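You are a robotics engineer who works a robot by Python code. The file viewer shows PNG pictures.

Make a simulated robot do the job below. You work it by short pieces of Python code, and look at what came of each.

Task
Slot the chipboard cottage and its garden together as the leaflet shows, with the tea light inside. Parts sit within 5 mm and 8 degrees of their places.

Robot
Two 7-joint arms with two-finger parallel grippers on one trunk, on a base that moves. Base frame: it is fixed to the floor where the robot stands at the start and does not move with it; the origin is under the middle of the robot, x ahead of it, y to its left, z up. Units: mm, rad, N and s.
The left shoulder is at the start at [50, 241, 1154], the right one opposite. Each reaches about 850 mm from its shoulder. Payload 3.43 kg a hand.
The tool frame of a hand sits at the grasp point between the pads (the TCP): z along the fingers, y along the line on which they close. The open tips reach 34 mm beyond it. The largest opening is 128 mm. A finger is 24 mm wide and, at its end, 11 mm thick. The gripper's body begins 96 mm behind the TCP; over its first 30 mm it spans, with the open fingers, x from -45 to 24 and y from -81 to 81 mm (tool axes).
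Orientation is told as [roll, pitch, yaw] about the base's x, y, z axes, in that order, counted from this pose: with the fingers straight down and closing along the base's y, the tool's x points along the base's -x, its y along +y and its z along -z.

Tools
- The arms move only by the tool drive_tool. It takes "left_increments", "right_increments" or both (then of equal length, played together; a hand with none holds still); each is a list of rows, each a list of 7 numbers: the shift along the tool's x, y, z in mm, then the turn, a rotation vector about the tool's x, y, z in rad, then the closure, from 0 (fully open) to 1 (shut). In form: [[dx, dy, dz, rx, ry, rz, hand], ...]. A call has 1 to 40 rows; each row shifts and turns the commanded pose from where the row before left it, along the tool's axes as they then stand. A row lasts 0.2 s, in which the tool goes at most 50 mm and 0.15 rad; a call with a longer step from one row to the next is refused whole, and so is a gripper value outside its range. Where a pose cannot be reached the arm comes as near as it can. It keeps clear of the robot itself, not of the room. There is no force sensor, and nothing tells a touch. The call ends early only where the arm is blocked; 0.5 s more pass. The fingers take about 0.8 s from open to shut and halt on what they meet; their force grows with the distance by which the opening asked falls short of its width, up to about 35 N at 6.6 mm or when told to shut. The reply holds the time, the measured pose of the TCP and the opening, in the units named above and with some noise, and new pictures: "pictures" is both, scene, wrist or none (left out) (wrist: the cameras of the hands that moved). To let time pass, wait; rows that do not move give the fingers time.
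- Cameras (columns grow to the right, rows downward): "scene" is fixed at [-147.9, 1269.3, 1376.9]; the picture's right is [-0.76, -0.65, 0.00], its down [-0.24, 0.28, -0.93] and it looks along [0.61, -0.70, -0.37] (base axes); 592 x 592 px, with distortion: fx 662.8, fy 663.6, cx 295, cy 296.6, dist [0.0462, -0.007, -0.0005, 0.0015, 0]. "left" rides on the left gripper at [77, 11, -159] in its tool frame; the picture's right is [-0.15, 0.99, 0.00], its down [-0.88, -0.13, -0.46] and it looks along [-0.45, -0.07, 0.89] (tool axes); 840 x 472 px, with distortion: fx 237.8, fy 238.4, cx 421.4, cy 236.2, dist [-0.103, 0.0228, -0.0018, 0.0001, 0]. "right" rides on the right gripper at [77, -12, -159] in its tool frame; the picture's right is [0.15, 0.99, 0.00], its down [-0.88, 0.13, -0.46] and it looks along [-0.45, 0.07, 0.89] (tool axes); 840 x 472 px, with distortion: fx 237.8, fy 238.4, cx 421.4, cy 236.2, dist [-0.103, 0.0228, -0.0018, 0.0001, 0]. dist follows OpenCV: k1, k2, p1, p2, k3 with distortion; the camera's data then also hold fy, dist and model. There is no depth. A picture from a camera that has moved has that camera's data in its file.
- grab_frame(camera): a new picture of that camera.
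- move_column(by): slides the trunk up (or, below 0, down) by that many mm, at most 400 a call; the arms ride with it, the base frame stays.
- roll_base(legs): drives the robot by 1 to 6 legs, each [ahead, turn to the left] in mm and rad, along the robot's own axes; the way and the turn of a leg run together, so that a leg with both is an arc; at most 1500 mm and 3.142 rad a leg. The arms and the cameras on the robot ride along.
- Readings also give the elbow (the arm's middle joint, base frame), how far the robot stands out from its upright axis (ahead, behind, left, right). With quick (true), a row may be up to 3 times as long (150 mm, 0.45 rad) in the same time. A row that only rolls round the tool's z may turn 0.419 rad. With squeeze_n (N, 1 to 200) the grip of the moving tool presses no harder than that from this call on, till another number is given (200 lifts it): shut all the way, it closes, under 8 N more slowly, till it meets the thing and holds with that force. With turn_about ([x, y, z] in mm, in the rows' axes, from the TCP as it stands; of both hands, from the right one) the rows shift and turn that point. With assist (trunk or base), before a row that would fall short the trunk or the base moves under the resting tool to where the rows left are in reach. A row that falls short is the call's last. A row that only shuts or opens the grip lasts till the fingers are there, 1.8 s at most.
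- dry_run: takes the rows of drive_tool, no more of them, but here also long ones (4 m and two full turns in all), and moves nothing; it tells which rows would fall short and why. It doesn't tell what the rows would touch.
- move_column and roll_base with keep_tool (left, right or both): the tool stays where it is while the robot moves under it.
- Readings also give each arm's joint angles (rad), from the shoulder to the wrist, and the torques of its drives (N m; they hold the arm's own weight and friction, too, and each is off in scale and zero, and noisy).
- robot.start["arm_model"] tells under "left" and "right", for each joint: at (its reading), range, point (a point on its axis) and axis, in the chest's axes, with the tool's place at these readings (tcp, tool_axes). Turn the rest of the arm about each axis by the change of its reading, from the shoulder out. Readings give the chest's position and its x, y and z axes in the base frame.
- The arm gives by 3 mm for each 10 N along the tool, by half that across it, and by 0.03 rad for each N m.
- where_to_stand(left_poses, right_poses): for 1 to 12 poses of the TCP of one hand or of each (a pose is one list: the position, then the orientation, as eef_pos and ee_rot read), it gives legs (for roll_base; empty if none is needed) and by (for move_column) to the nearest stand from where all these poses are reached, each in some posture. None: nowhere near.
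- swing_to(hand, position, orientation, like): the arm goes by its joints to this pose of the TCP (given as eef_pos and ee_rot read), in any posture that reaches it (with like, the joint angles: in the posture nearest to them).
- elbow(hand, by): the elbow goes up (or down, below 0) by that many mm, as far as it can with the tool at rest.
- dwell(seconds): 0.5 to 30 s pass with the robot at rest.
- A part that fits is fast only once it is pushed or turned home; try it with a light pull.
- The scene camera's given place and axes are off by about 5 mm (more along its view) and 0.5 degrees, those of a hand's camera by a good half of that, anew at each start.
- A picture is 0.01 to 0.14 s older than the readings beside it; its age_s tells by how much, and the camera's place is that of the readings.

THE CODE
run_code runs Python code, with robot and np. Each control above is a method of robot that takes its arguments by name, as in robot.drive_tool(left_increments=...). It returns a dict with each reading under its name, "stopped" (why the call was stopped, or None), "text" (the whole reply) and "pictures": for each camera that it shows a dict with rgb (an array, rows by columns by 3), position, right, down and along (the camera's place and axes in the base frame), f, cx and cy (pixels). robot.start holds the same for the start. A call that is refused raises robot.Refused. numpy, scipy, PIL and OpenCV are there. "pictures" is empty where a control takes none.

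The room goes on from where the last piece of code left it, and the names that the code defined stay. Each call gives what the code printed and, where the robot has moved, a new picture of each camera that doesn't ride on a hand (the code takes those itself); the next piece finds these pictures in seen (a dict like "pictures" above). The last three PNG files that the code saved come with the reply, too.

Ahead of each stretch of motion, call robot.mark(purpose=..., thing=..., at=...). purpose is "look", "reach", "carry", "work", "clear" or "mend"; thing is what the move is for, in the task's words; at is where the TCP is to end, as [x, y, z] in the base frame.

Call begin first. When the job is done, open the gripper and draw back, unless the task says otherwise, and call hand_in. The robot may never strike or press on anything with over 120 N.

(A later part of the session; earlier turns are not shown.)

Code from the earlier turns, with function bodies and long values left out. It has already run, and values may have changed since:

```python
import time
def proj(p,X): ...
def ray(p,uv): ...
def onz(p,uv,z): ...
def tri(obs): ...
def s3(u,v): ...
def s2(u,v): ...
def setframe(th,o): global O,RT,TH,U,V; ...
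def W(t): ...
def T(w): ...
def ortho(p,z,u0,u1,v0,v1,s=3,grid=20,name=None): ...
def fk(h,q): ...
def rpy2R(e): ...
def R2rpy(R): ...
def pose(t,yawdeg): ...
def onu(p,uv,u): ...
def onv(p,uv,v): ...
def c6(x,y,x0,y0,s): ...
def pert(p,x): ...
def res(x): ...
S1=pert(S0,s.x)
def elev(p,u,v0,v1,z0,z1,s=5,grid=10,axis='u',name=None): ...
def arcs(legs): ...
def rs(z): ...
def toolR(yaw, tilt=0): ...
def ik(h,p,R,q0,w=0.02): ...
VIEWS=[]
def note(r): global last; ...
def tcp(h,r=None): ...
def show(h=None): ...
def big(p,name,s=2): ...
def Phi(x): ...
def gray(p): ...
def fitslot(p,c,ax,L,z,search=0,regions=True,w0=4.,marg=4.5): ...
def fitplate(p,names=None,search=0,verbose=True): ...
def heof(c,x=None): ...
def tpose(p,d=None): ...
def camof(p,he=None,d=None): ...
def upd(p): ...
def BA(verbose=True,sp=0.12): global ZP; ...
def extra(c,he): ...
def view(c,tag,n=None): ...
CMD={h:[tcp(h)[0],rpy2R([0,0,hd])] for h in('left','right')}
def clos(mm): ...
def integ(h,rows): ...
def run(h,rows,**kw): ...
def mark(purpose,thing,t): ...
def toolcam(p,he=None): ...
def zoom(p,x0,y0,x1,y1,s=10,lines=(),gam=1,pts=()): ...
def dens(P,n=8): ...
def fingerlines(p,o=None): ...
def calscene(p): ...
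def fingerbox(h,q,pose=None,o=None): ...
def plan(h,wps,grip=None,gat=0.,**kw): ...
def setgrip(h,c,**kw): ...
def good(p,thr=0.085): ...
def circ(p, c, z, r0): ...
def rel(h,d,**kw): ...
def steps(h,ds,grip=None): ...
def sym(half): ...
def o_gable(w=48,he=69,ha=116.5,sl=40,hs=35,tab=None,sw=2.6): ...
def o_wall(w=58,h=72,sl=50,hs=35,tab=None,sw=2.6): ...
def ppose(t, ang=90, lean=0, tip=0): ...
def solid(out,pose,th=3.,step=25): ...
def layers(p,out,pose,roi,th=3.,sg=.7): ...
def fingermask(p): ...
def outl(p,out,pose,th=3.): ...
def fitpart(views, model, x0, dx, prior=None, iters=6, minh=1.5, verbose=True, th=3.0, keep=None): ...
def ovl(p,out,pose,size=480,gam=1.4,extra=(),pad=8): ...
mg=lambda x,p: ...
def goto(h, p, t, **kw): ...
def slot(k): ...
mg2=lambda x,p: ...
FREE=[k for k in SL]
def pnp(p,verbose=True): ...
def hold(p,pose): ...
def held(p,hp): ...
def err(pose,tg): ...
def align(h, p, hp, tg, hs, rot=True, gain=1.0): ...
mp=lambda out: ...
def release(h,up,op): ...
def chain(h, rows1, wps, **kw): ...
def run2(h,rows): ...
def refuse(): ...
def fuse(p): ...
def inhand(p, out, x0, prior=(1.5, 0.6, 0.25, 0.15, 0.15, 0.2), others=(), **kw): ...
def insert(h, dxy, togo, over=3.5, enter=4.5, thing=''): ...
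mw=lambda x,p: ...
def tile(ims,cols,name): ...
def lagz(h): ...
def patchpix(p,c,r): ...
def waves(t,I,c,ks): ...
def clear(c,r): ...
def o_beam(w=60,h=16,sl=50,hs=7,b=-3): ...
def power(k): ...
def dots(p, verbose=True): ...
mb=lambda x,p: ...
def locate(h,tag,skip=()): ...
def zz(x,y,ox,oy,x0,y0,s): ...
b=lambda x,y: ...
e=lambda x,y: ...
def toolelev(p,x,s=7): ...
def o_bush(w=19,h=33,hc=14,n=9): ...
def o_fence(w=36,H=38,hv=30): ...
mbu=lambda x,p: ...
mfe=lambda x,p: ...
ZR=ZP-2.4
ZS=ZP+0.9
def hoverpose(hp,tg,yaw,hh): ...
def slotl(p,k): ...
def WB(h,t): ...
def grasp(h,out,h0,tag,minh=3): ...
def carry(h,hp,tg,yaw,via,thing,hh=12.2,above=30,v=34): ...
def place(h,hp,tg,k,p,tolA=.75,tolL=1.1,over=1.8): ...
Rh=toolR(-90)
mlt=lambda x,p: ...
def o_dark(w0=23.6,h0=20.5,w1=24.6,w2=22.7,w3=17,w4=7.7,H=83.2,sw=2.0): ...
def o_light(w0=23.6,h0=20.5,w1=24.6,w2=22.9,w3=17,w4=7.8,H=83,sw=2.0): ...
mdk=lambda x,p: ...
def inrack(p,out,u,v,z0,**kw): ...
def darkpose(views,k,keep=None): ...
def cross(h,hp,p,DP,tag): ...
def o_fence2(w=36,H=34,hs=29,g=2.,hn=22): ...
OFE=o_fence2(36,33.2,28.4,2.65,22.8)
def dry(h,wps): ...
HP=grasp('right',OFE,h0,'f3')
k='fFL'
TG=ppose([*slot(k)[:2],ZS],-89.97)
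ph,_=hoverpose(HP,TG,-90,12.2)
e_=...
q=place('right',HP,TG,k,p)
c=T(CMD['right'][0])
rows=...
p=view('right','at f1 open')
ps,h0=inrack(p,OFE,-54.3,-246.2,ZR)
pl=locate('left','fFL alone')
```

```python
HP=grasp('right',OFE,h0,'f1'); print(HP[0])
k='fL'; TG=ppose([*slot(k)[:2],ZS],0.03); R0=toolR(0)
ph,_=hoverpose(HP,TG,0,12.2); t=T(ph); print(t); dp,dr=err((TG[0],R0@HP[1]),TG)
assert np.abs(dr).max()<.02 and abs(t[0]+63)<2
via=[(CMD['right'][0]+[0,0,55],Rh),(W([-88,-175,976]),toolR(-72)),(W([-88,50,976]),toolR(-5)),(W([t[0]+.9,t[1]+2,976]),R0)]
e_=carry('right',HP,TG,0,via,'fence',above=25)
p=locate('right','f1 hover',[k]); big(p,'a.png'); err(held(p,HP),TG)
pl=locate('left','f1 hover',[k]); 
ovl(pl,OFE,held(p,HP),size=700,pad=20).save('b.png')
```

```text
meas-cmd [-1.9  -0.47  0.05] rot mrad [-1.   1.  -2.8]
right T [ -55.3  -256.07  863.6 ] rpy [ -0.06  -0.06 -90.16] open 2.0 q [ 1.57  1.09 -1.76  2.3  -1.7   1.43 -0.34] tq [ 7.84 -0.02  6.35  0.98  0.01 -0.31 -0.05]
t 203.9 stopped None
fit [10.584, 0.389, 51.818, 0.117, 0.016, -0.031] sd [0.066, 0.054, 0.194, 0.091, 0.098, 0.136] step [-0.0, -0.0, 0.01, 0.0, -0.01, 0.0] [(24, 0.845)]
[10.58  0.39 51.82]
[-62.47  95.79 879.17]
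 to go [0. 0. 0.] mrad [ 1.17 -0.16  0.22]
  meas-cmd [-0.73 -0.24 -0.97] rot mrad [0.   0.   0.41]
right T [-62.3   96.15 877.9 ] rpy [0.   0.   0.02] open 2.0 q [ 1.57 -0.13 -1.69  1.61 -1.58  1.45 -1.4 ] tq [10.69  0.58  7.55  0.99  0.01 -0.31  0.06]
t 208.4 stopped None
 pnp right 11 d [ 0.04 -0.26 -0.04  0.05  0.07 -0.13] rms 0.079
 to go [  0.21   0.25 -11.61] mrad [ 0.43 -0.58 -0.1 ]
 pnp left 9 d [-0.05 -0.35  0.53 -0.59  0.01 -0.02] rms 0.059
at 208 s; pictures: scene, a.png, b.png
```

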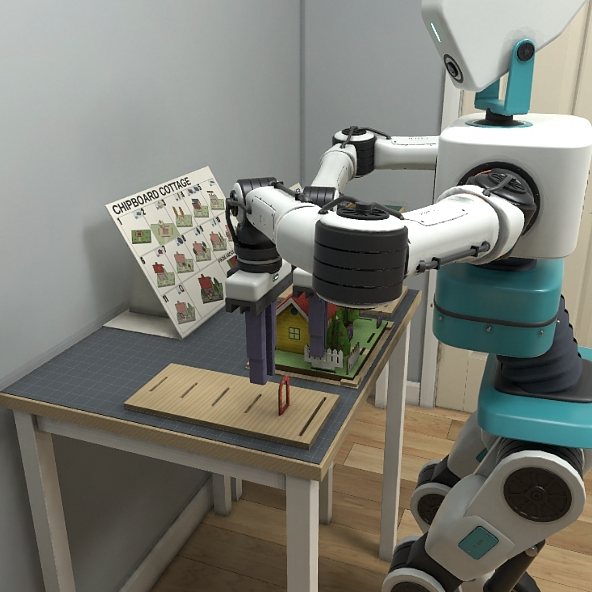

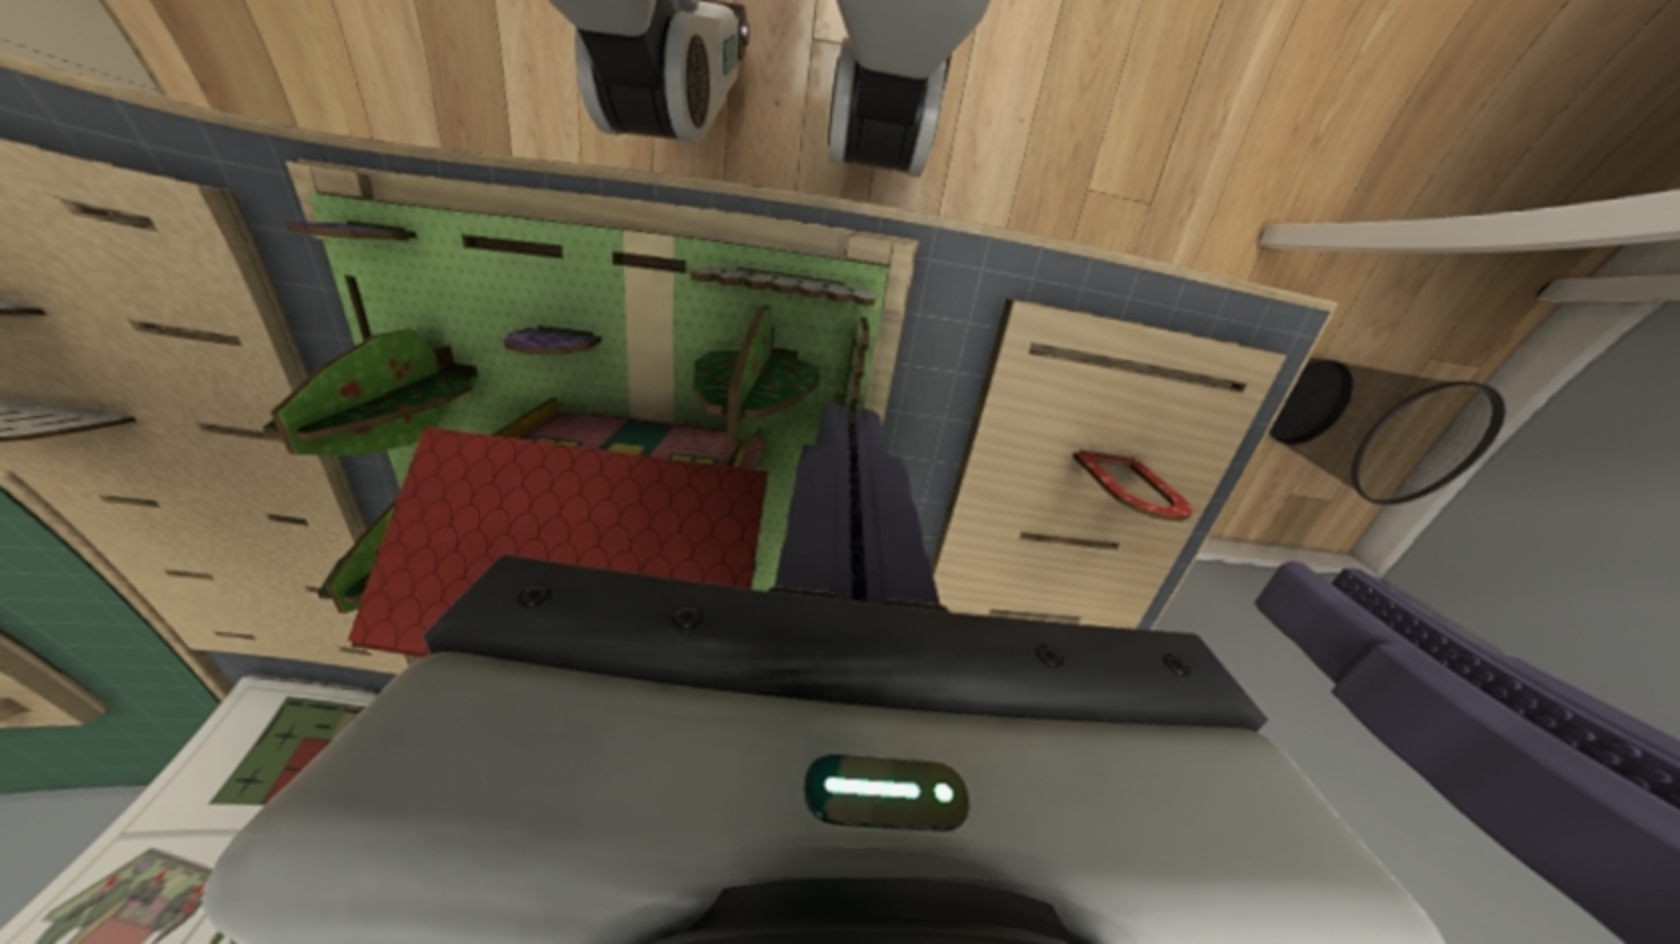

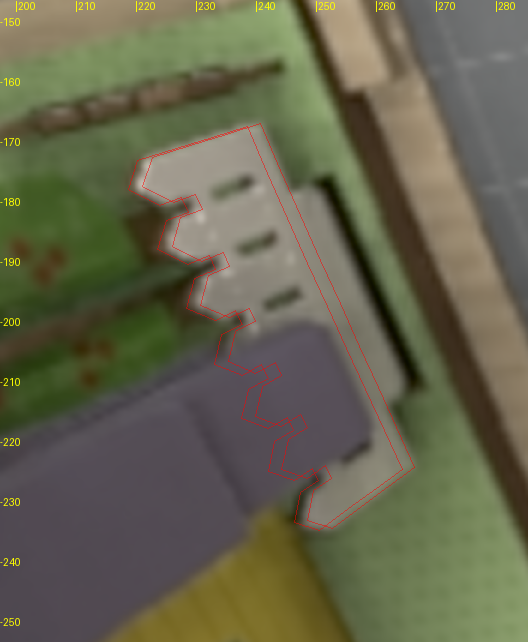

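```python
mark('work','fence',e_); q=place('right',HP,TG,k,p); print(q is not None)
pl=locate('left','f1 in',[k]); ovl(pl,OFE,TG,size=700,pad=20).save('b.png')
```

```text
to go [  0.21   0.25 -11.61] mrad [ 0.43 -0.58 -0.1 ]
  meas-cmd [-1.21 -1.41 -0.56] rot mrad [ 2.   -0.   -0.59]
right T [-62.66  95.12 871.2 ] rpy [ 0.11  0.   -0.03] open 2.0 q [ 1.55 -0.13 -1.7   1.61 -1.59  1.44 -1.4 ] tq [10.8  -0.72  7.67  0.73  0.03 -0.29  0.03]
t 209.5 stopped None
 lag -0.6 (was -1.0) dtq 0.11
  meas-cmd [-0.3  -1.52  0.34] rot mrad [-0.   -2.   -0.59]
right T [-61.75  95.   865.8 ] rpy [ 0.   -0.11 -0.03] open 2.0 q [ 1.55 -0.13 -1.71  1.6  -1.6   1.44 -1.4 ] tq [10.84 -0.36  7.23  0.83  0.01 -0.36  0.06]
t 210.3 stopped None
 pnp right 11 d [-0.53 -0.08  0.08 -0.09  0.06 -0.17] rms 0.087
 to go [-0.26  0.51  0.92] mrad [-0.2   1.09  1.67]
True
 pnp left 10 d [-0.1  -0.25  0.52 -0.58  0.04 -0.04] rms 0.067
at 210 s; pictures: scene, b.png
```

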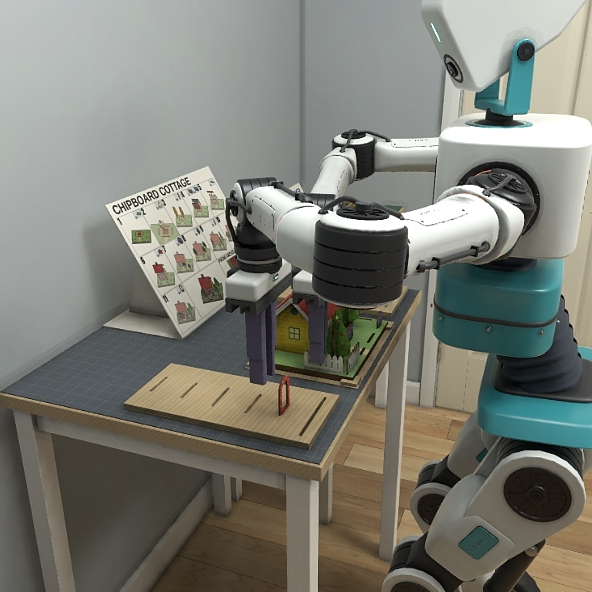

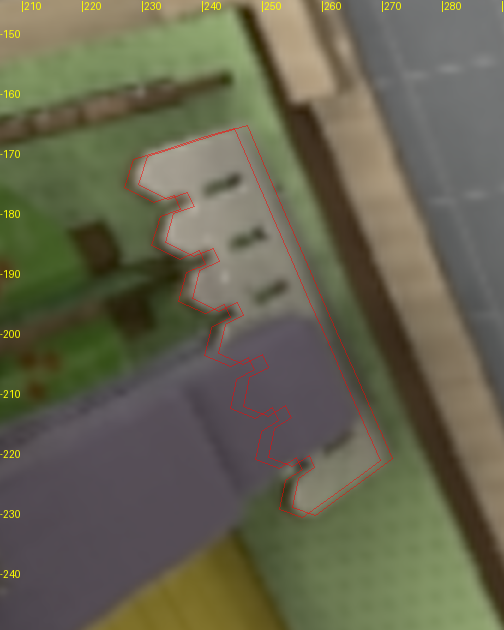

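```python
FREE.remove('fL')
mark('clear','fence',[-62,96,960]); run('right',release('right',1.2,11))
tg=[1.2,-341,ZR+49]; mark('reach','fence',tg)
c=T(CMD['right'][0])
rows=plan('right',[(W([c[0],c[1]+1,962]),R0),(W([-76,40,962]),toolR(-6)),(W([-72,-130,960]),toolR(-48)),(WB('right',[tg[0],tg[1],935]),Rh),(WB('right',tg),Rh)],v=38,w=.14,blend=30,vend=6,grip=clos(18),gat=.4)
print(len(rows)); run('right',rows); time.sleep(.3)
p=view('right','at f4 open'); big(p,'a.png')
ps,h0=inrack(p,OFE,1.2,-335.7,ZR); 
pl=locate('left','fL alone'); 
tile([ovl(p,OFE,ps,size=600),ovl(pl,OFE,TG,size=700,pad=20)],2,'b.png')
```

```text
meas-cmd [-0.36 -1.4  -0.86] rot mrad [ 0.   -2.    0.41]
right T [-61.81  95.13 865.8 ] rpy [ 0.   -0.11  0.02] open 10.7 q [ 1.55 -0.13 -1.71  1.6  -1.6   1.44 -1.4 ] tq [10.54 -0.04  7.98  0.59  0.11 -0.29 -0.03]
t 211.1 stopped None
20
  meas-cmd [-0.61 -0.98 -0.85] rot mrad [-1.  -1.   0.2]
right T [   1.49 -341.38  859.7 ] rpy [  0.06  -0.06 -89.99] open 17.5 q [ 1.52  1.23 -1.72  2.05 -1.68  1.41 -0.73] tq [ 8.47  1.22  7.05  1.49  0.15 -0.18  0.01]
t 215.6 stopped None
fit [1.889, -335.99, 811.838, 90.011, 0.184, 0.008] sd [0.079, 0.085, 0.05, 0.07, 0.272, 0.05] step [-0.0, 0.03, -0.0, 0.01, 0.07, 0.01] [(49, 0.818)]
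 tcp [   1.56 -341.73  859.75] in hand [ 5.79  0.3  47.91]
 pnp left 11 d [-0.46  0.14  0.18 -0.26  0.12 -0.29] rms 0.054
at 216 s; pictures: scene, a.png, b.png
```

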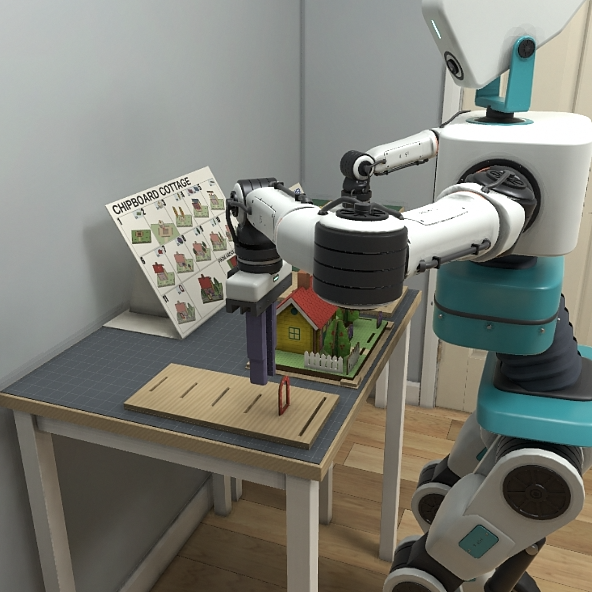

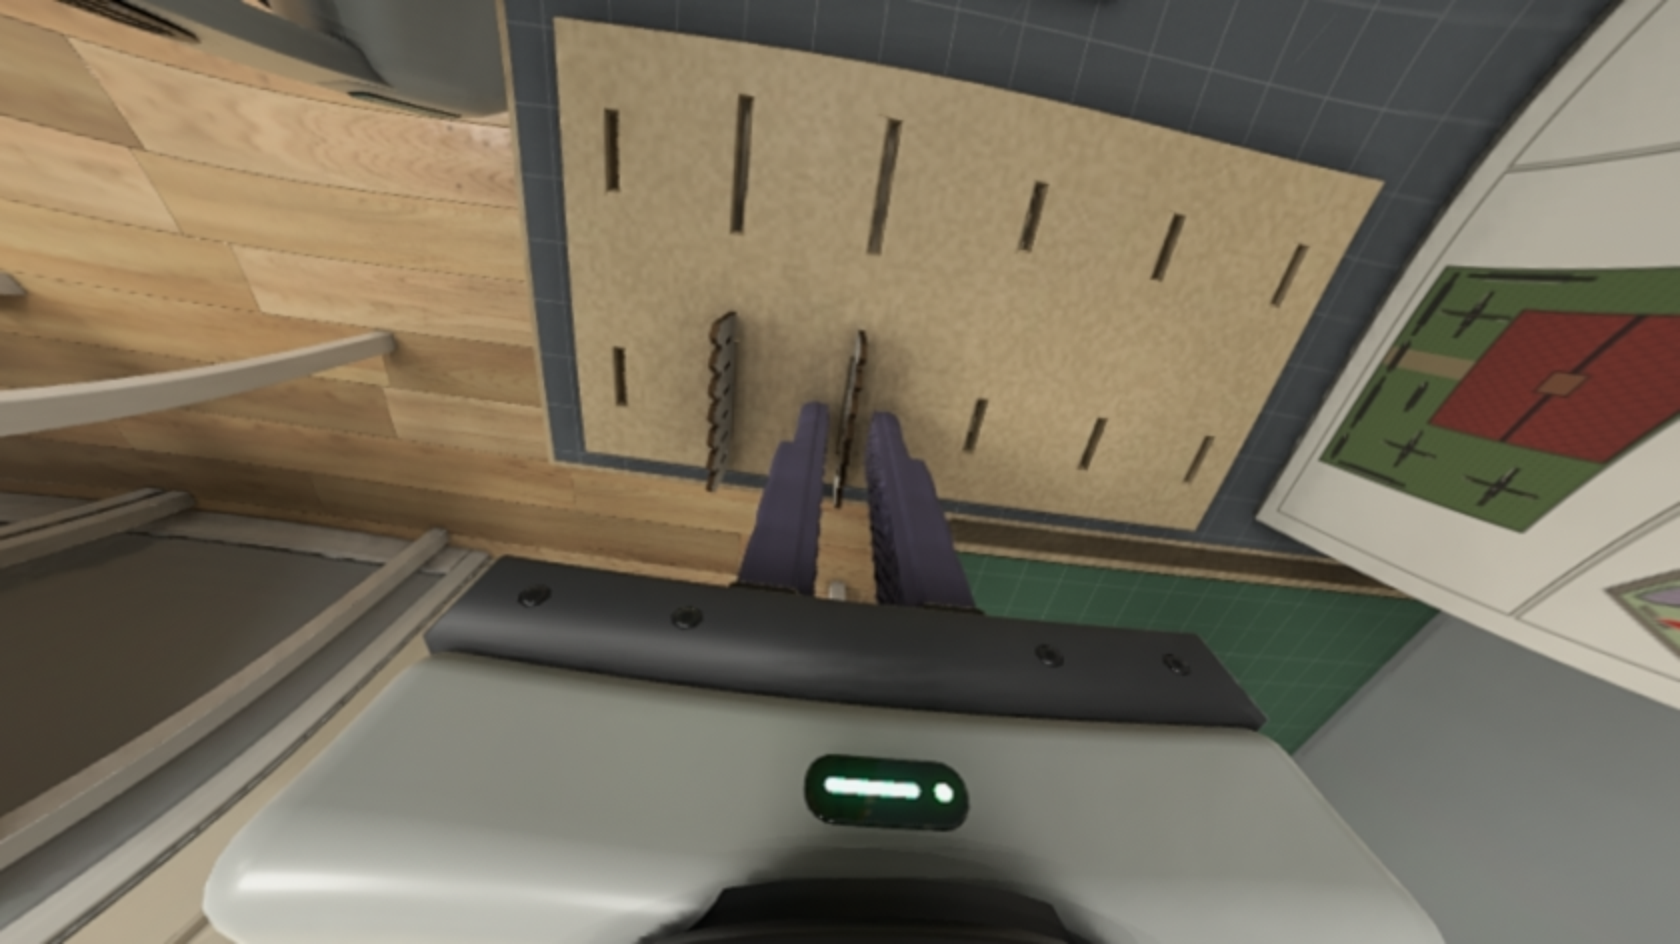

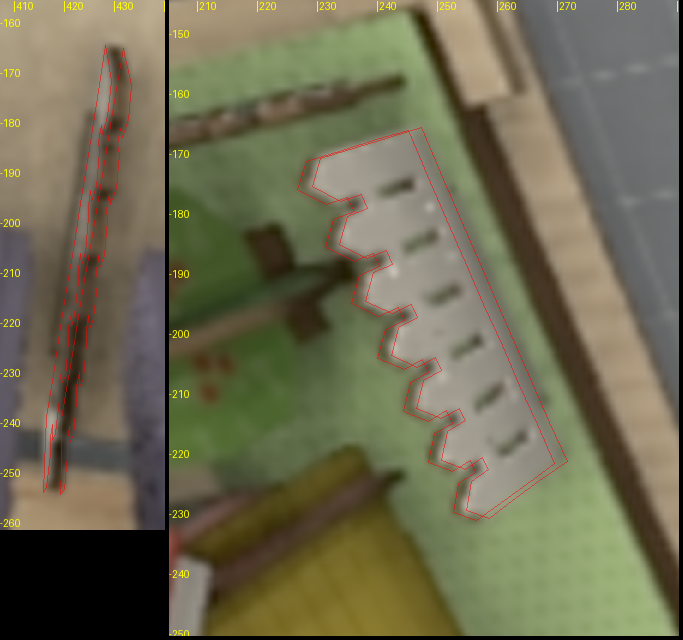

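```python
HP=grasp('right',OFE,h0,'f4'); print(HP[0])
k='fFR'; TG=ppose([*slot(k)[:2],ZS],-89.97)
ph,_=hoverpose(HP,TG,-90,12.2); t=T(ph); print(t); dp,dr=err((TG[0],Rh@HP[1]),TG)
assert np.abs(dr).max()<.02
via=[(CMD['right'][0]+[0,0,66],Rh),(W([-118,-185,926]),Rh),(W([t[0]+.9,t[1]+.6,926]),Rh)]
e_=carry('right',HP,TG,-90,via,'fence',above=20)
p=locate('right','f4 hover',[k]); big(p,'a.png'); err(held(p,HP),TG)
pl=locate('left','f4 hover',[k]); 
tile([ovl(p,OFE,held(p,HP),size=600,pad=20),ovl(pl,OFE,held(p,HP),size=700,pad=20)],2,'b.png')
```

```text
meas-cmd [-0.87  0.07  0.45] rot mrad [-1.   1.   0.2]
right T [   1.23 -340.33  861.  ] rpy [ -0.06  -0.06 -89.99] open 1.7 q [ 1.52  1.23 -1.72  2.05 -1.68  1.41 -0.73] tq [ 7.9   0.45  7.16  1.16  0.04 -0.31 -0.04]
t 216.3 stopped None
fit [5.854, 0.395, 47.878, -0.015, -0.04, -0.082] sd [0.096, 0.053, 0.19, 0.095, 0.098, 0.133] step [-0.05, 0.03, -0.21, -0.03, -0.05, -0.15] [(20, 0.889)]
[ 5.85  0.39 47.88]
[-118.19  -69.84  875.23]
 to go [0. 0. 0.] mrad [ 0.4   0.16 -0.29]
  meas-cmd [ 0.05 -2.06  0.37] rot mrad [ 0.  -1.   0.2]
right T [-117.24  -71.31  875.3 ] rpy [  0.06   0.   -89.99] open 1.7 q [ 1.57  0.38 -1.74  2.27 -1.68  1.44  0.34] tq [ 9.53 -0.32  6.72  0.85  0.08 -0.27 -0.05]
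t 219.7 stopped None
 pnp right 4 d [-1.3   0.18 -0.04  0.03  0.1   0.04] rms 0.110
 to go [  0.68   0.67 -11.76] mrad [ 0.72  0.03 -0.11]
 pnp left 6 d [ 0.66  0.16  0.29 -0.08 -0.21  0.27] rms 0.059
at 220 s; pictures: scene, a.png, b.png
```

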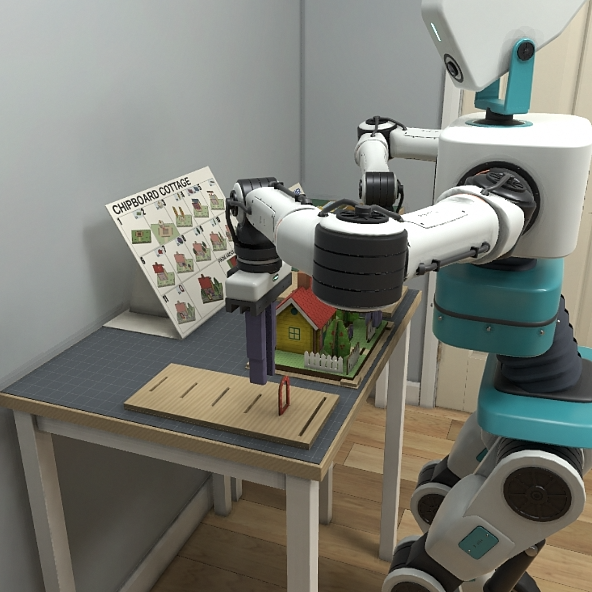

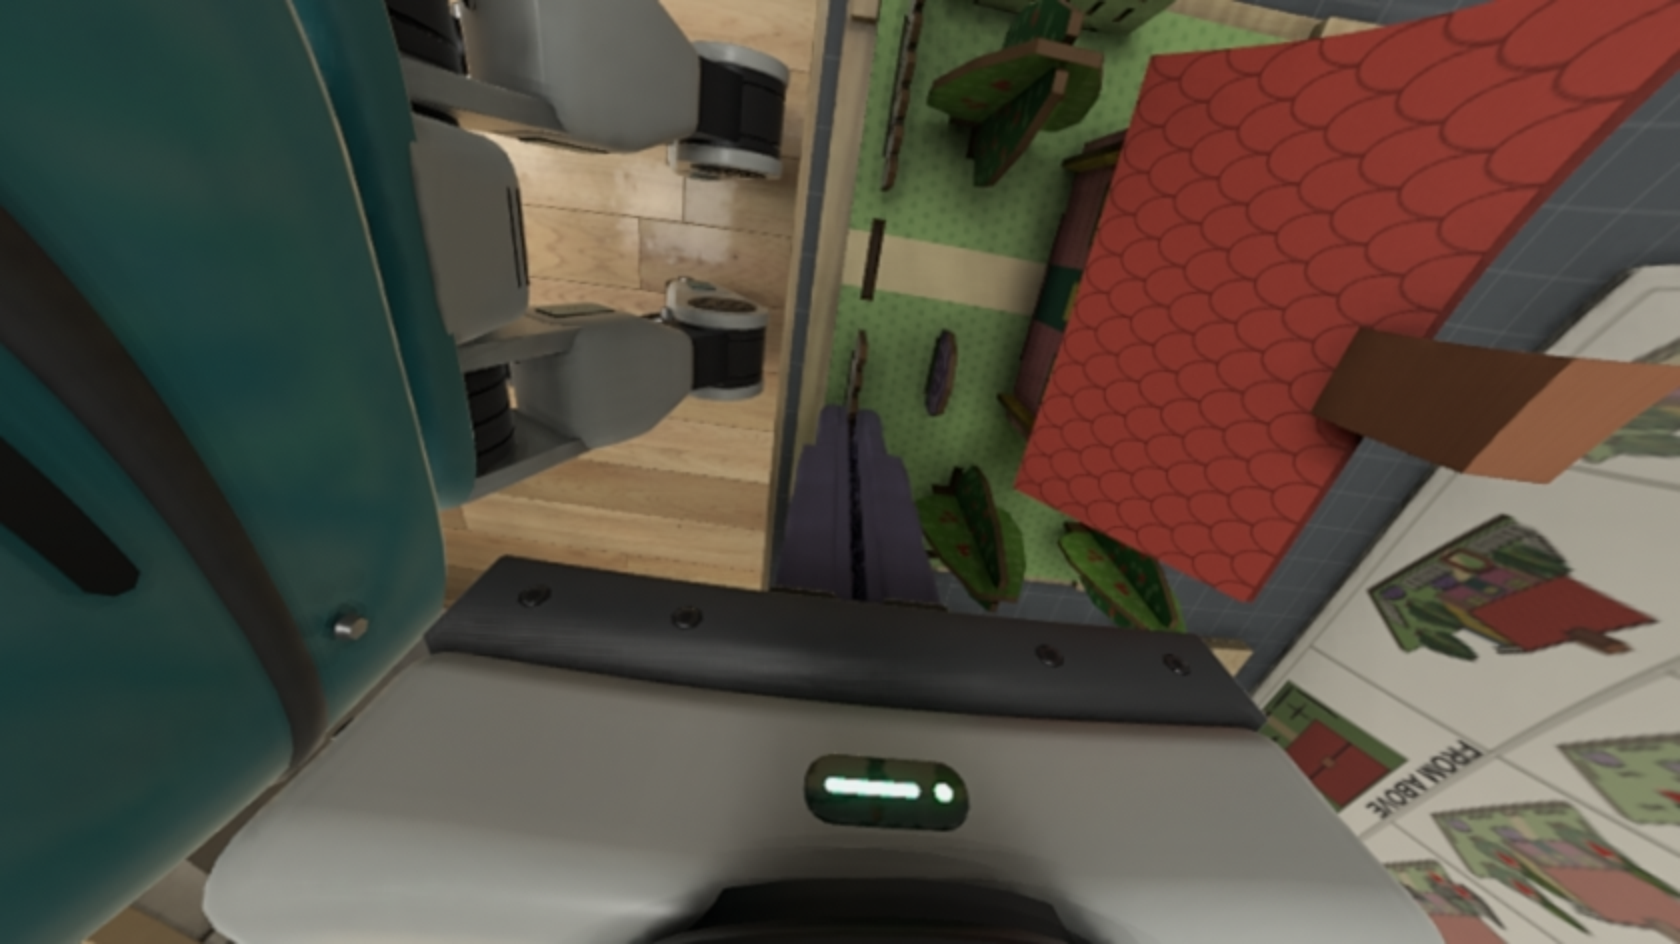

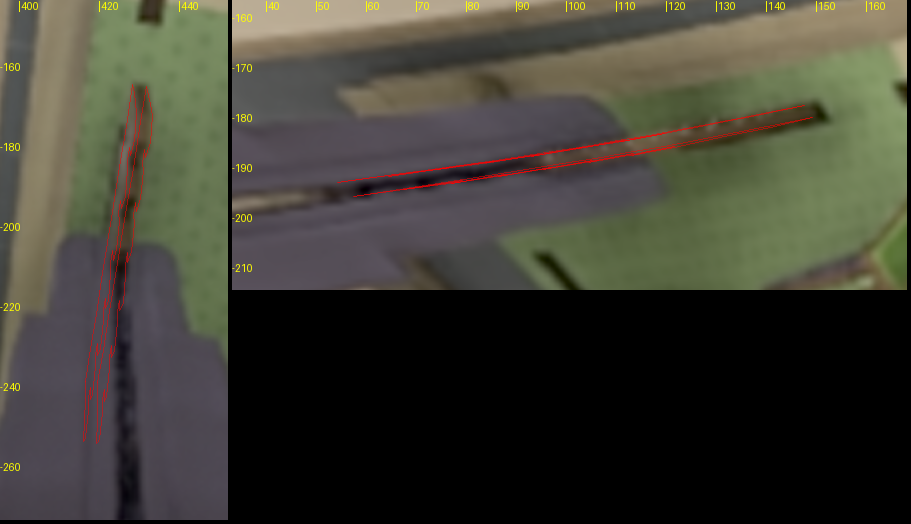

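```python
mark('work','fence',e_); q=place('right',HP,TG,k,p); print(q is not None)
pl=locate('left','f4 in',[k]); ovl(pl,OFE,TG,size=700,pad=20).save('b.png')
```

```text
to go [  0.68   0.67 -11.76] mrad [ 0.72  0.03 -0.11]
  meas-cmd [ 0.53 -0.61  0.03] rot mrad [-1.  -1.   0.2]
right T [-116.39  -69.49  867.7 ] rpy [  0.06  -0.06 -89.99] open 1.7 q [ 1.56  0.37 -1.75  2.26 -1.7   1.44  0.34] tq [ 9.44 -0.38  6.84  0.98  0.19 -0.29 -0.02]
t 220.8 stopped None
 lag 0.0 (was 0.4) dtq -0.09
  meas-cmd [-0.45 -0.69  2.83] rot mrad [-1.  -1.   0.2]
right T [-117.37  -69.56  864.2 ] rpy [  0.06  -0.06 -89.99] open 1.7 q [ 1.55  0.37 -1.76  2.26 -1.71  1.43  0.34] tq [ 7.65 -0.46  5.58  0.45 -0.05 -0.44  0.02]
t 221.6 stopped None
 pnp right 3 d [-0.86 -0.12 -0.07 -0.03  0.06  0.11] rms 0.043
 to go [ 0.17 -0.44 -1.1 ] mrad [ 2.23  1.46 -0.19]
True
 pnp left 6 d [ 0.69  0.12  0.35 -0.11 -0.23  0.27] rms 0.055
at 222 s; pictures: scene, b.png
```

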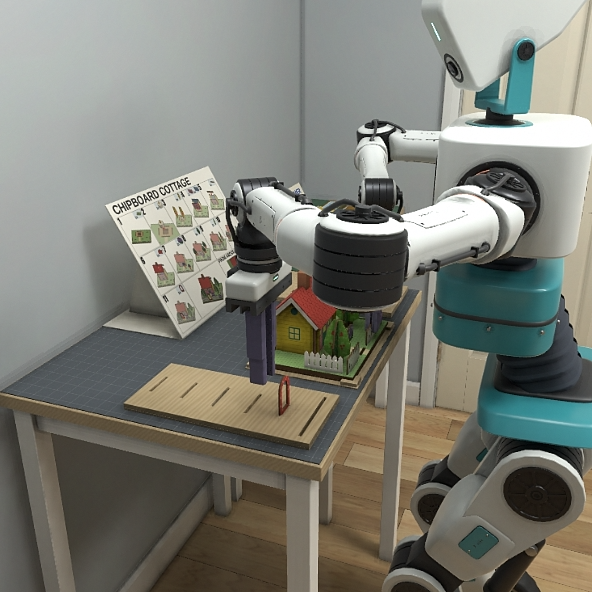

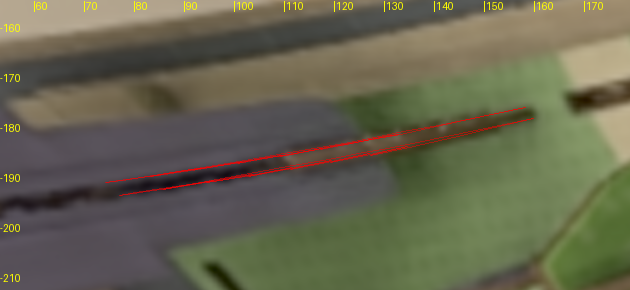

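```python
FREE.remove('fFR'); TGFR=TG
mark('clear','fence',[-118,-70,910]); run('right',release('right',2.2,12))
tg=[-53.8,-331.5,ZR+49]; mark('reach','fence',tg)
c=T(CMD['right'][0])
rows=plan('right',[(W([c[0],c[1],912]),Rh),(W([-116,-170,912]),Rh),(WB('right',[tg[0],tg[1],915]),Rh),(WB('right',tg),Rh)],v=36,w=.14,blend=30,vend=6,grip=clos(18),gat=.4)
print(len(rows)); run('right',rows); time.sleep(.3)
p=view('right','at f2 open'); big(p,'a.png')
ps,h0=inrack(p,OFE,-53.8,-335.8,ZR); 
pl=locate('left','fFR alone'); 
tile([ovl(p,OFE,ps,size=600),ovl(pl,OFE,TG,size=700,pad=20)],2,'b.png')
```

```text
meas-cmd [-1.16 -1.5   0.53] rot mrad [-1.  -2.   0.2]
right T [-118.08  -70.37  864.1 ] rpy [  0.11  -0.06 -89.99] open 11.7 q [ 1.55  0.37 -1.76  2.27 -1.71  1.43  0.34] tq [ 9.05  0.52  7.06  0.74  0.17 -0.33 -0.08]
t 222.5 stopped None
13
  meas-cmd [-0.98 -0.94 -0.45] rot mrad [ 0.  -2.   2.2]
right T [ -53.88 -331.84  860.1 ] rpy [  0.11   0.   -89.87] open 17.8 q [ 1.55  1.34 -1.77  2.27 -1.72  1.41 -0.62] tq [ 5.95  0.67  6.64  0.81 -0.02 -0.35 -0.03]
t 225.6 stopped None
fit [-53.701, -336.329, 811.832, 90.136, 0.474, -0.004] sd [0.049, 0.07, 0.05, 0.048, 0.187, 0.05] step [-0.01, -0.0, -0.02, 0.0, 0.04, -0.05] [(45, 0.838)]
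 tcp [ -53.93 -331.95  859.96] in hand [-4.39  0.14 48.12]
 pnp left 7 d [ 0.5   0.28  0.53 -0.22 -0.2   0.17] rms 0.091
at 226 s; pictures: scene, a.png, b.png
```

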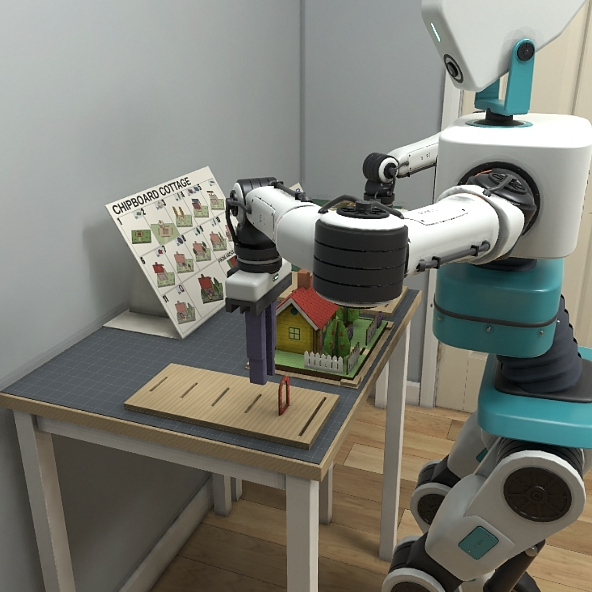

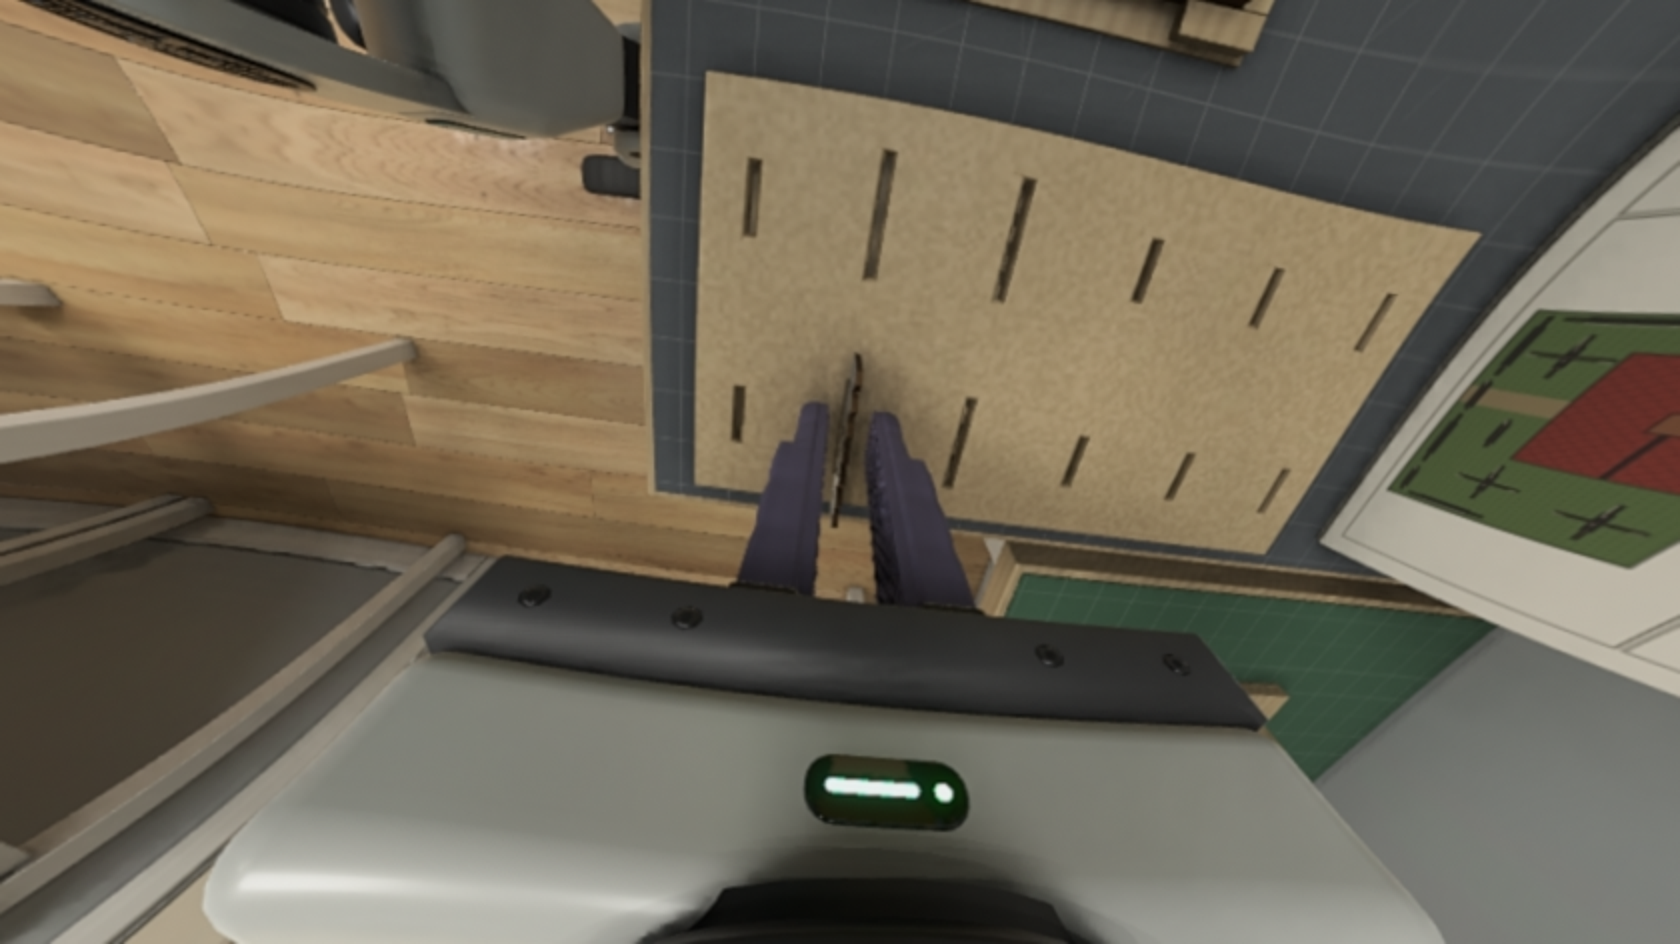

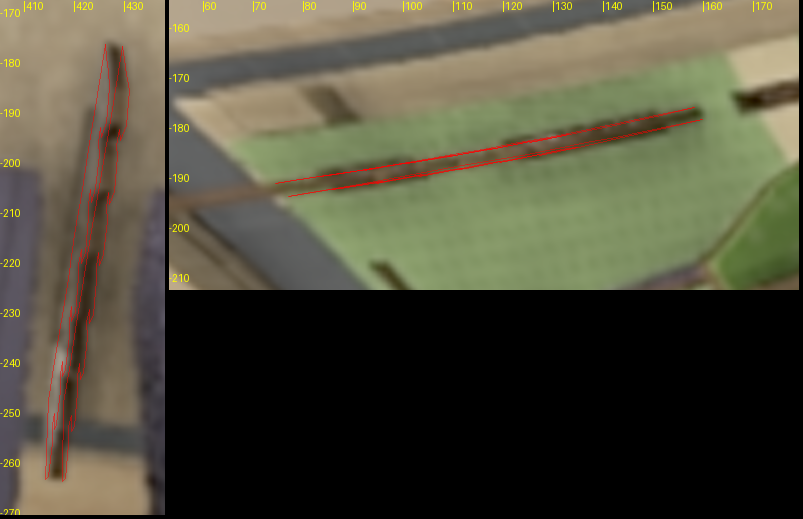

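```python
HP=grasp('right',OFE,h0,'f2'); print(HP[0])
k='fR'; TG=ppose([*slot(k)[:2],ZS],0.03)
ph,_=hoverpose(HP,TG,0,12.2); t=T(ph); print(t); dp,dr=err((TG[0],R0@HP[1]),TG)
assert np.abs(dr).max()<.02
via=[(CMD['right'][0]+[0,0,45],Rh),(W([t[0]+1.5,-185,915]),R0),(W([t[0]+.9,t[1]+.6,915]),R0)]
e_=carry('right',HP,TG,0,via,'fence',above=18)
p=locate('right','f2 hover',[k]); big(p,'a.png'); err(held(p,HP),TG)
ovl(p,OFE,held(p,HP),size=600,pad=20).save('b.png')
```

```text
meas-cmd [-1.02 -1.04 -0.55] rot mrad [ 0.  -2.   2.2]
right T [ -53.92 -331.94  860.  ] rpy [  0.11   0.   -89.87] open 2.0 q [ 1.55  1.34 -1.77  2.27 -1.72  1.41 -0.62] tq [ 6.49 -0.13  6.37  1.15  0.11 -0.27  0.  ]
t 226.3 stopped None
fit [-4.383, 0.366, 48.1, 0.07, -0.007, 0.024] sd [0.106, 0.073, 0.192, 0.097, 0.099, 0.14] step [0.0, -0.06, -0.12, 0.02, -0.01, 0.04] [(13, 0.87)]
[-4.38  0.37 48.1 ]
[ -77.03 -148.3   875.45]
 to go [0. 0. 0.] mrad [0.7  0.07 0.77]
  meas-cmd [-2.16 -1.78  0.05] rot mrad [ 3.   -0.   -0.59]
right T [ -78.3  -149.48  875.2 ] rpy [ 0.17  0.   -0.03] open 2.0 q [ 1.58  0.7  -1.75  2.31 -1.68  1.44 -1.52] tq [ 9.01 -0.14  6.45  0.88  0.06 -0.21  0.02]
t 230.2 stopped None
 pnp right 4 d [ 0.31 -0.29 -0.31 -0.16 -0.09 -0.03] rms 0.061
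 to go [  1.     0.99 -11.57] mrad [-2.66  1.22  2.1 ]
at 230 s; pictures: scene, a.png, b.png
```

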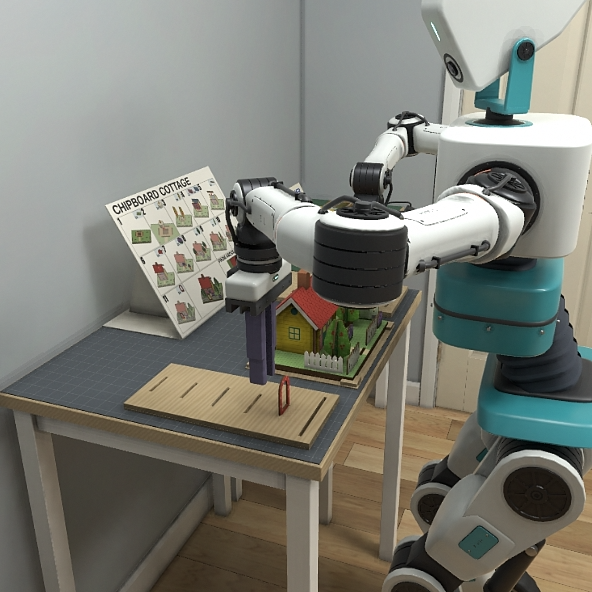

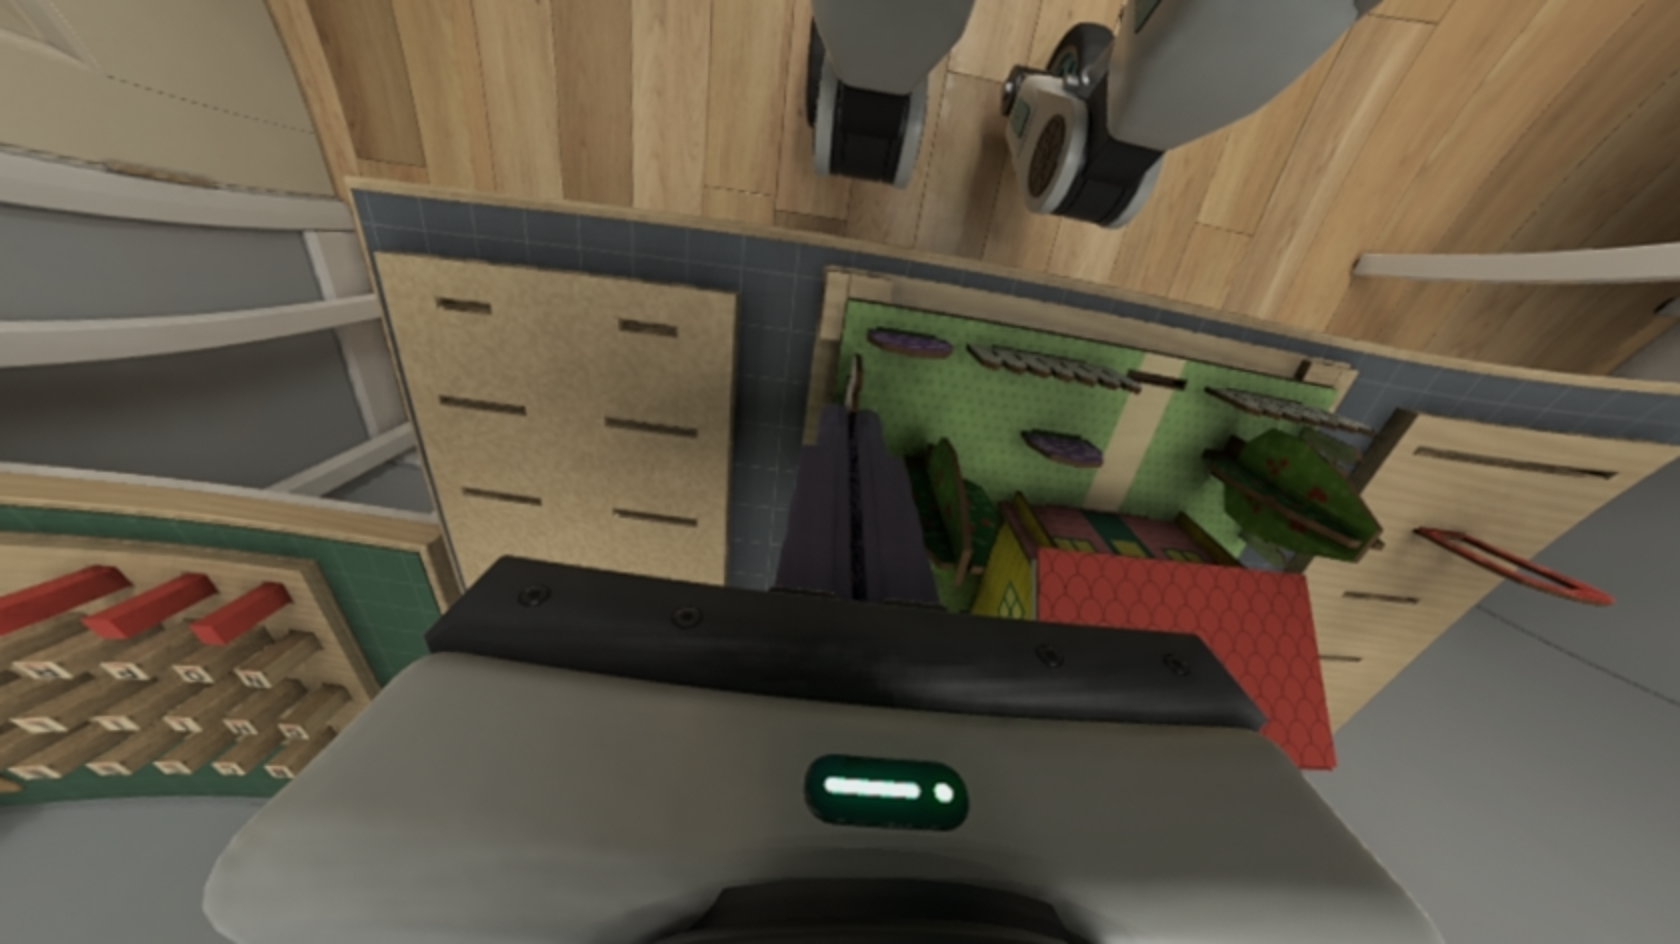

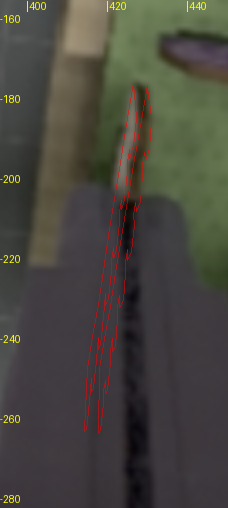

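```python
mark('work','fence',e_); q=place('right',HP,TG,k,p); print(q is not None)
ovl(VIEWS[-1],OFE,TG,size=600,pad=25).save('b.png')
```

```text
to go [  1.     0.99 -11.57] mrad [-2.66  1.22  2.1 ]
  meas-cmd [-0.54 -0.92  0.52] rot mrad [ 1.   -0.   -0.59]
right T [ -75.93 -147.88  875.  ] rpy [ 0.06  0.   -0.03] open 2.0 q [ 1.58  0.7  -1.75  2.3  -1.68  1.44 -1.52] tq [ 8.78 -0.76  6.74  1.01  0.18 -0.25  0.03]
t 230.6 stopped None
 pnp right 5 d [ 0.2  -0.57 -0.2  -0.1  -0.04 -0.04] rms 0.059
 to go [ -0.58   0.39 -11.41] mrad [-0.49  1.44  2.24]
  meas-cmd [-2.15 -0.88  0.83] rot mrad [ 1.   -0.   -0.59]
right T [ -77.85 -147.62  868.4 ] rpy [ 0.06  0.   -0.03] open 2.0 q [ 1.57  0.7  -1.76  2.3  -1.71  1.43 -1.52] tq [ 9.04  0.43  6.07  1.09  0.01 -0.43 -0.01]
t 231.7 stopped None
 lag 0.8 (was 0.5) dtq 0.26
  meas-cmd [-0.95 -1.09  1.03] rot mrad [ 1.   -0.   -0.59]
right T [ -76.66 -147.83  862.3 ] rpy [ 0.06  0.   -0.03] open 2.0 q [ 1.55  0.7  -1.77  2.29 -1.72  1.42 -1.52] tq [ 7.36 -0.67  5.36  0.59  0.08 -0.47 -0.02]
t 232.5 stopped None
 pnp right 6 d [ 0.35 -0.43 -0.17 -0.06 -0.05 -0.12] rms 0.068
 to go [-0.36 -0.21  0.71] mrad [-1.6   0.64  2.09]
True
at 233 s; pictures: scene, b.png
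```

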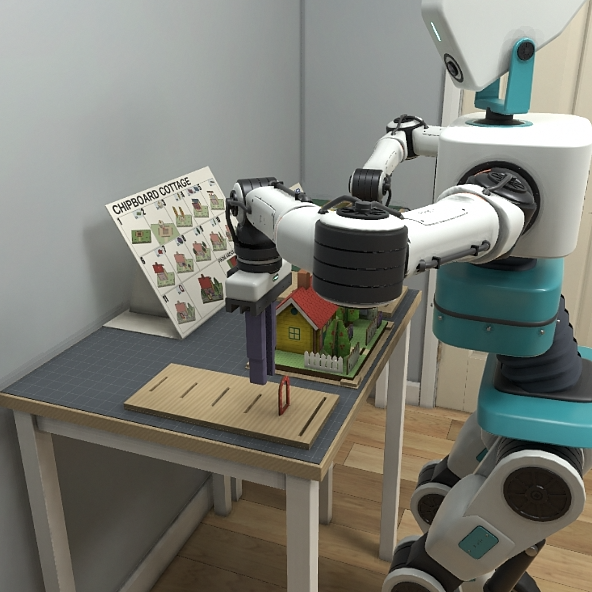

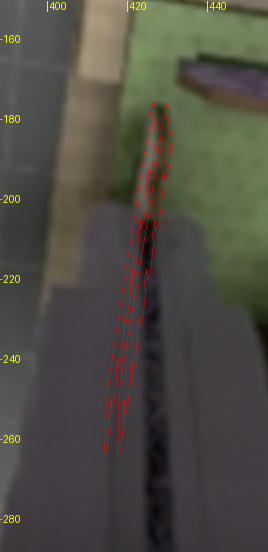

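```python
FREE.remove('fR'); TGR=TG
ims=[]
for i in [16,29,39,51,58,67,134]:
    p=VIEWS[i]; s=1.5 if T(p['position'])[0]>-55 else -1.5
    ims.append(elev(p,-55+s,239.5-32,239.5+32,800,885,s=6))
ims.append(elev(seenp:=S1 if 'f32' in S1 else VIEWS[-1],-56.5,239.5-32,239.5+32,800,885,s=6))
tile(ims,4,'a.png')
```

```text
at 233 s; pictures: a.png
```

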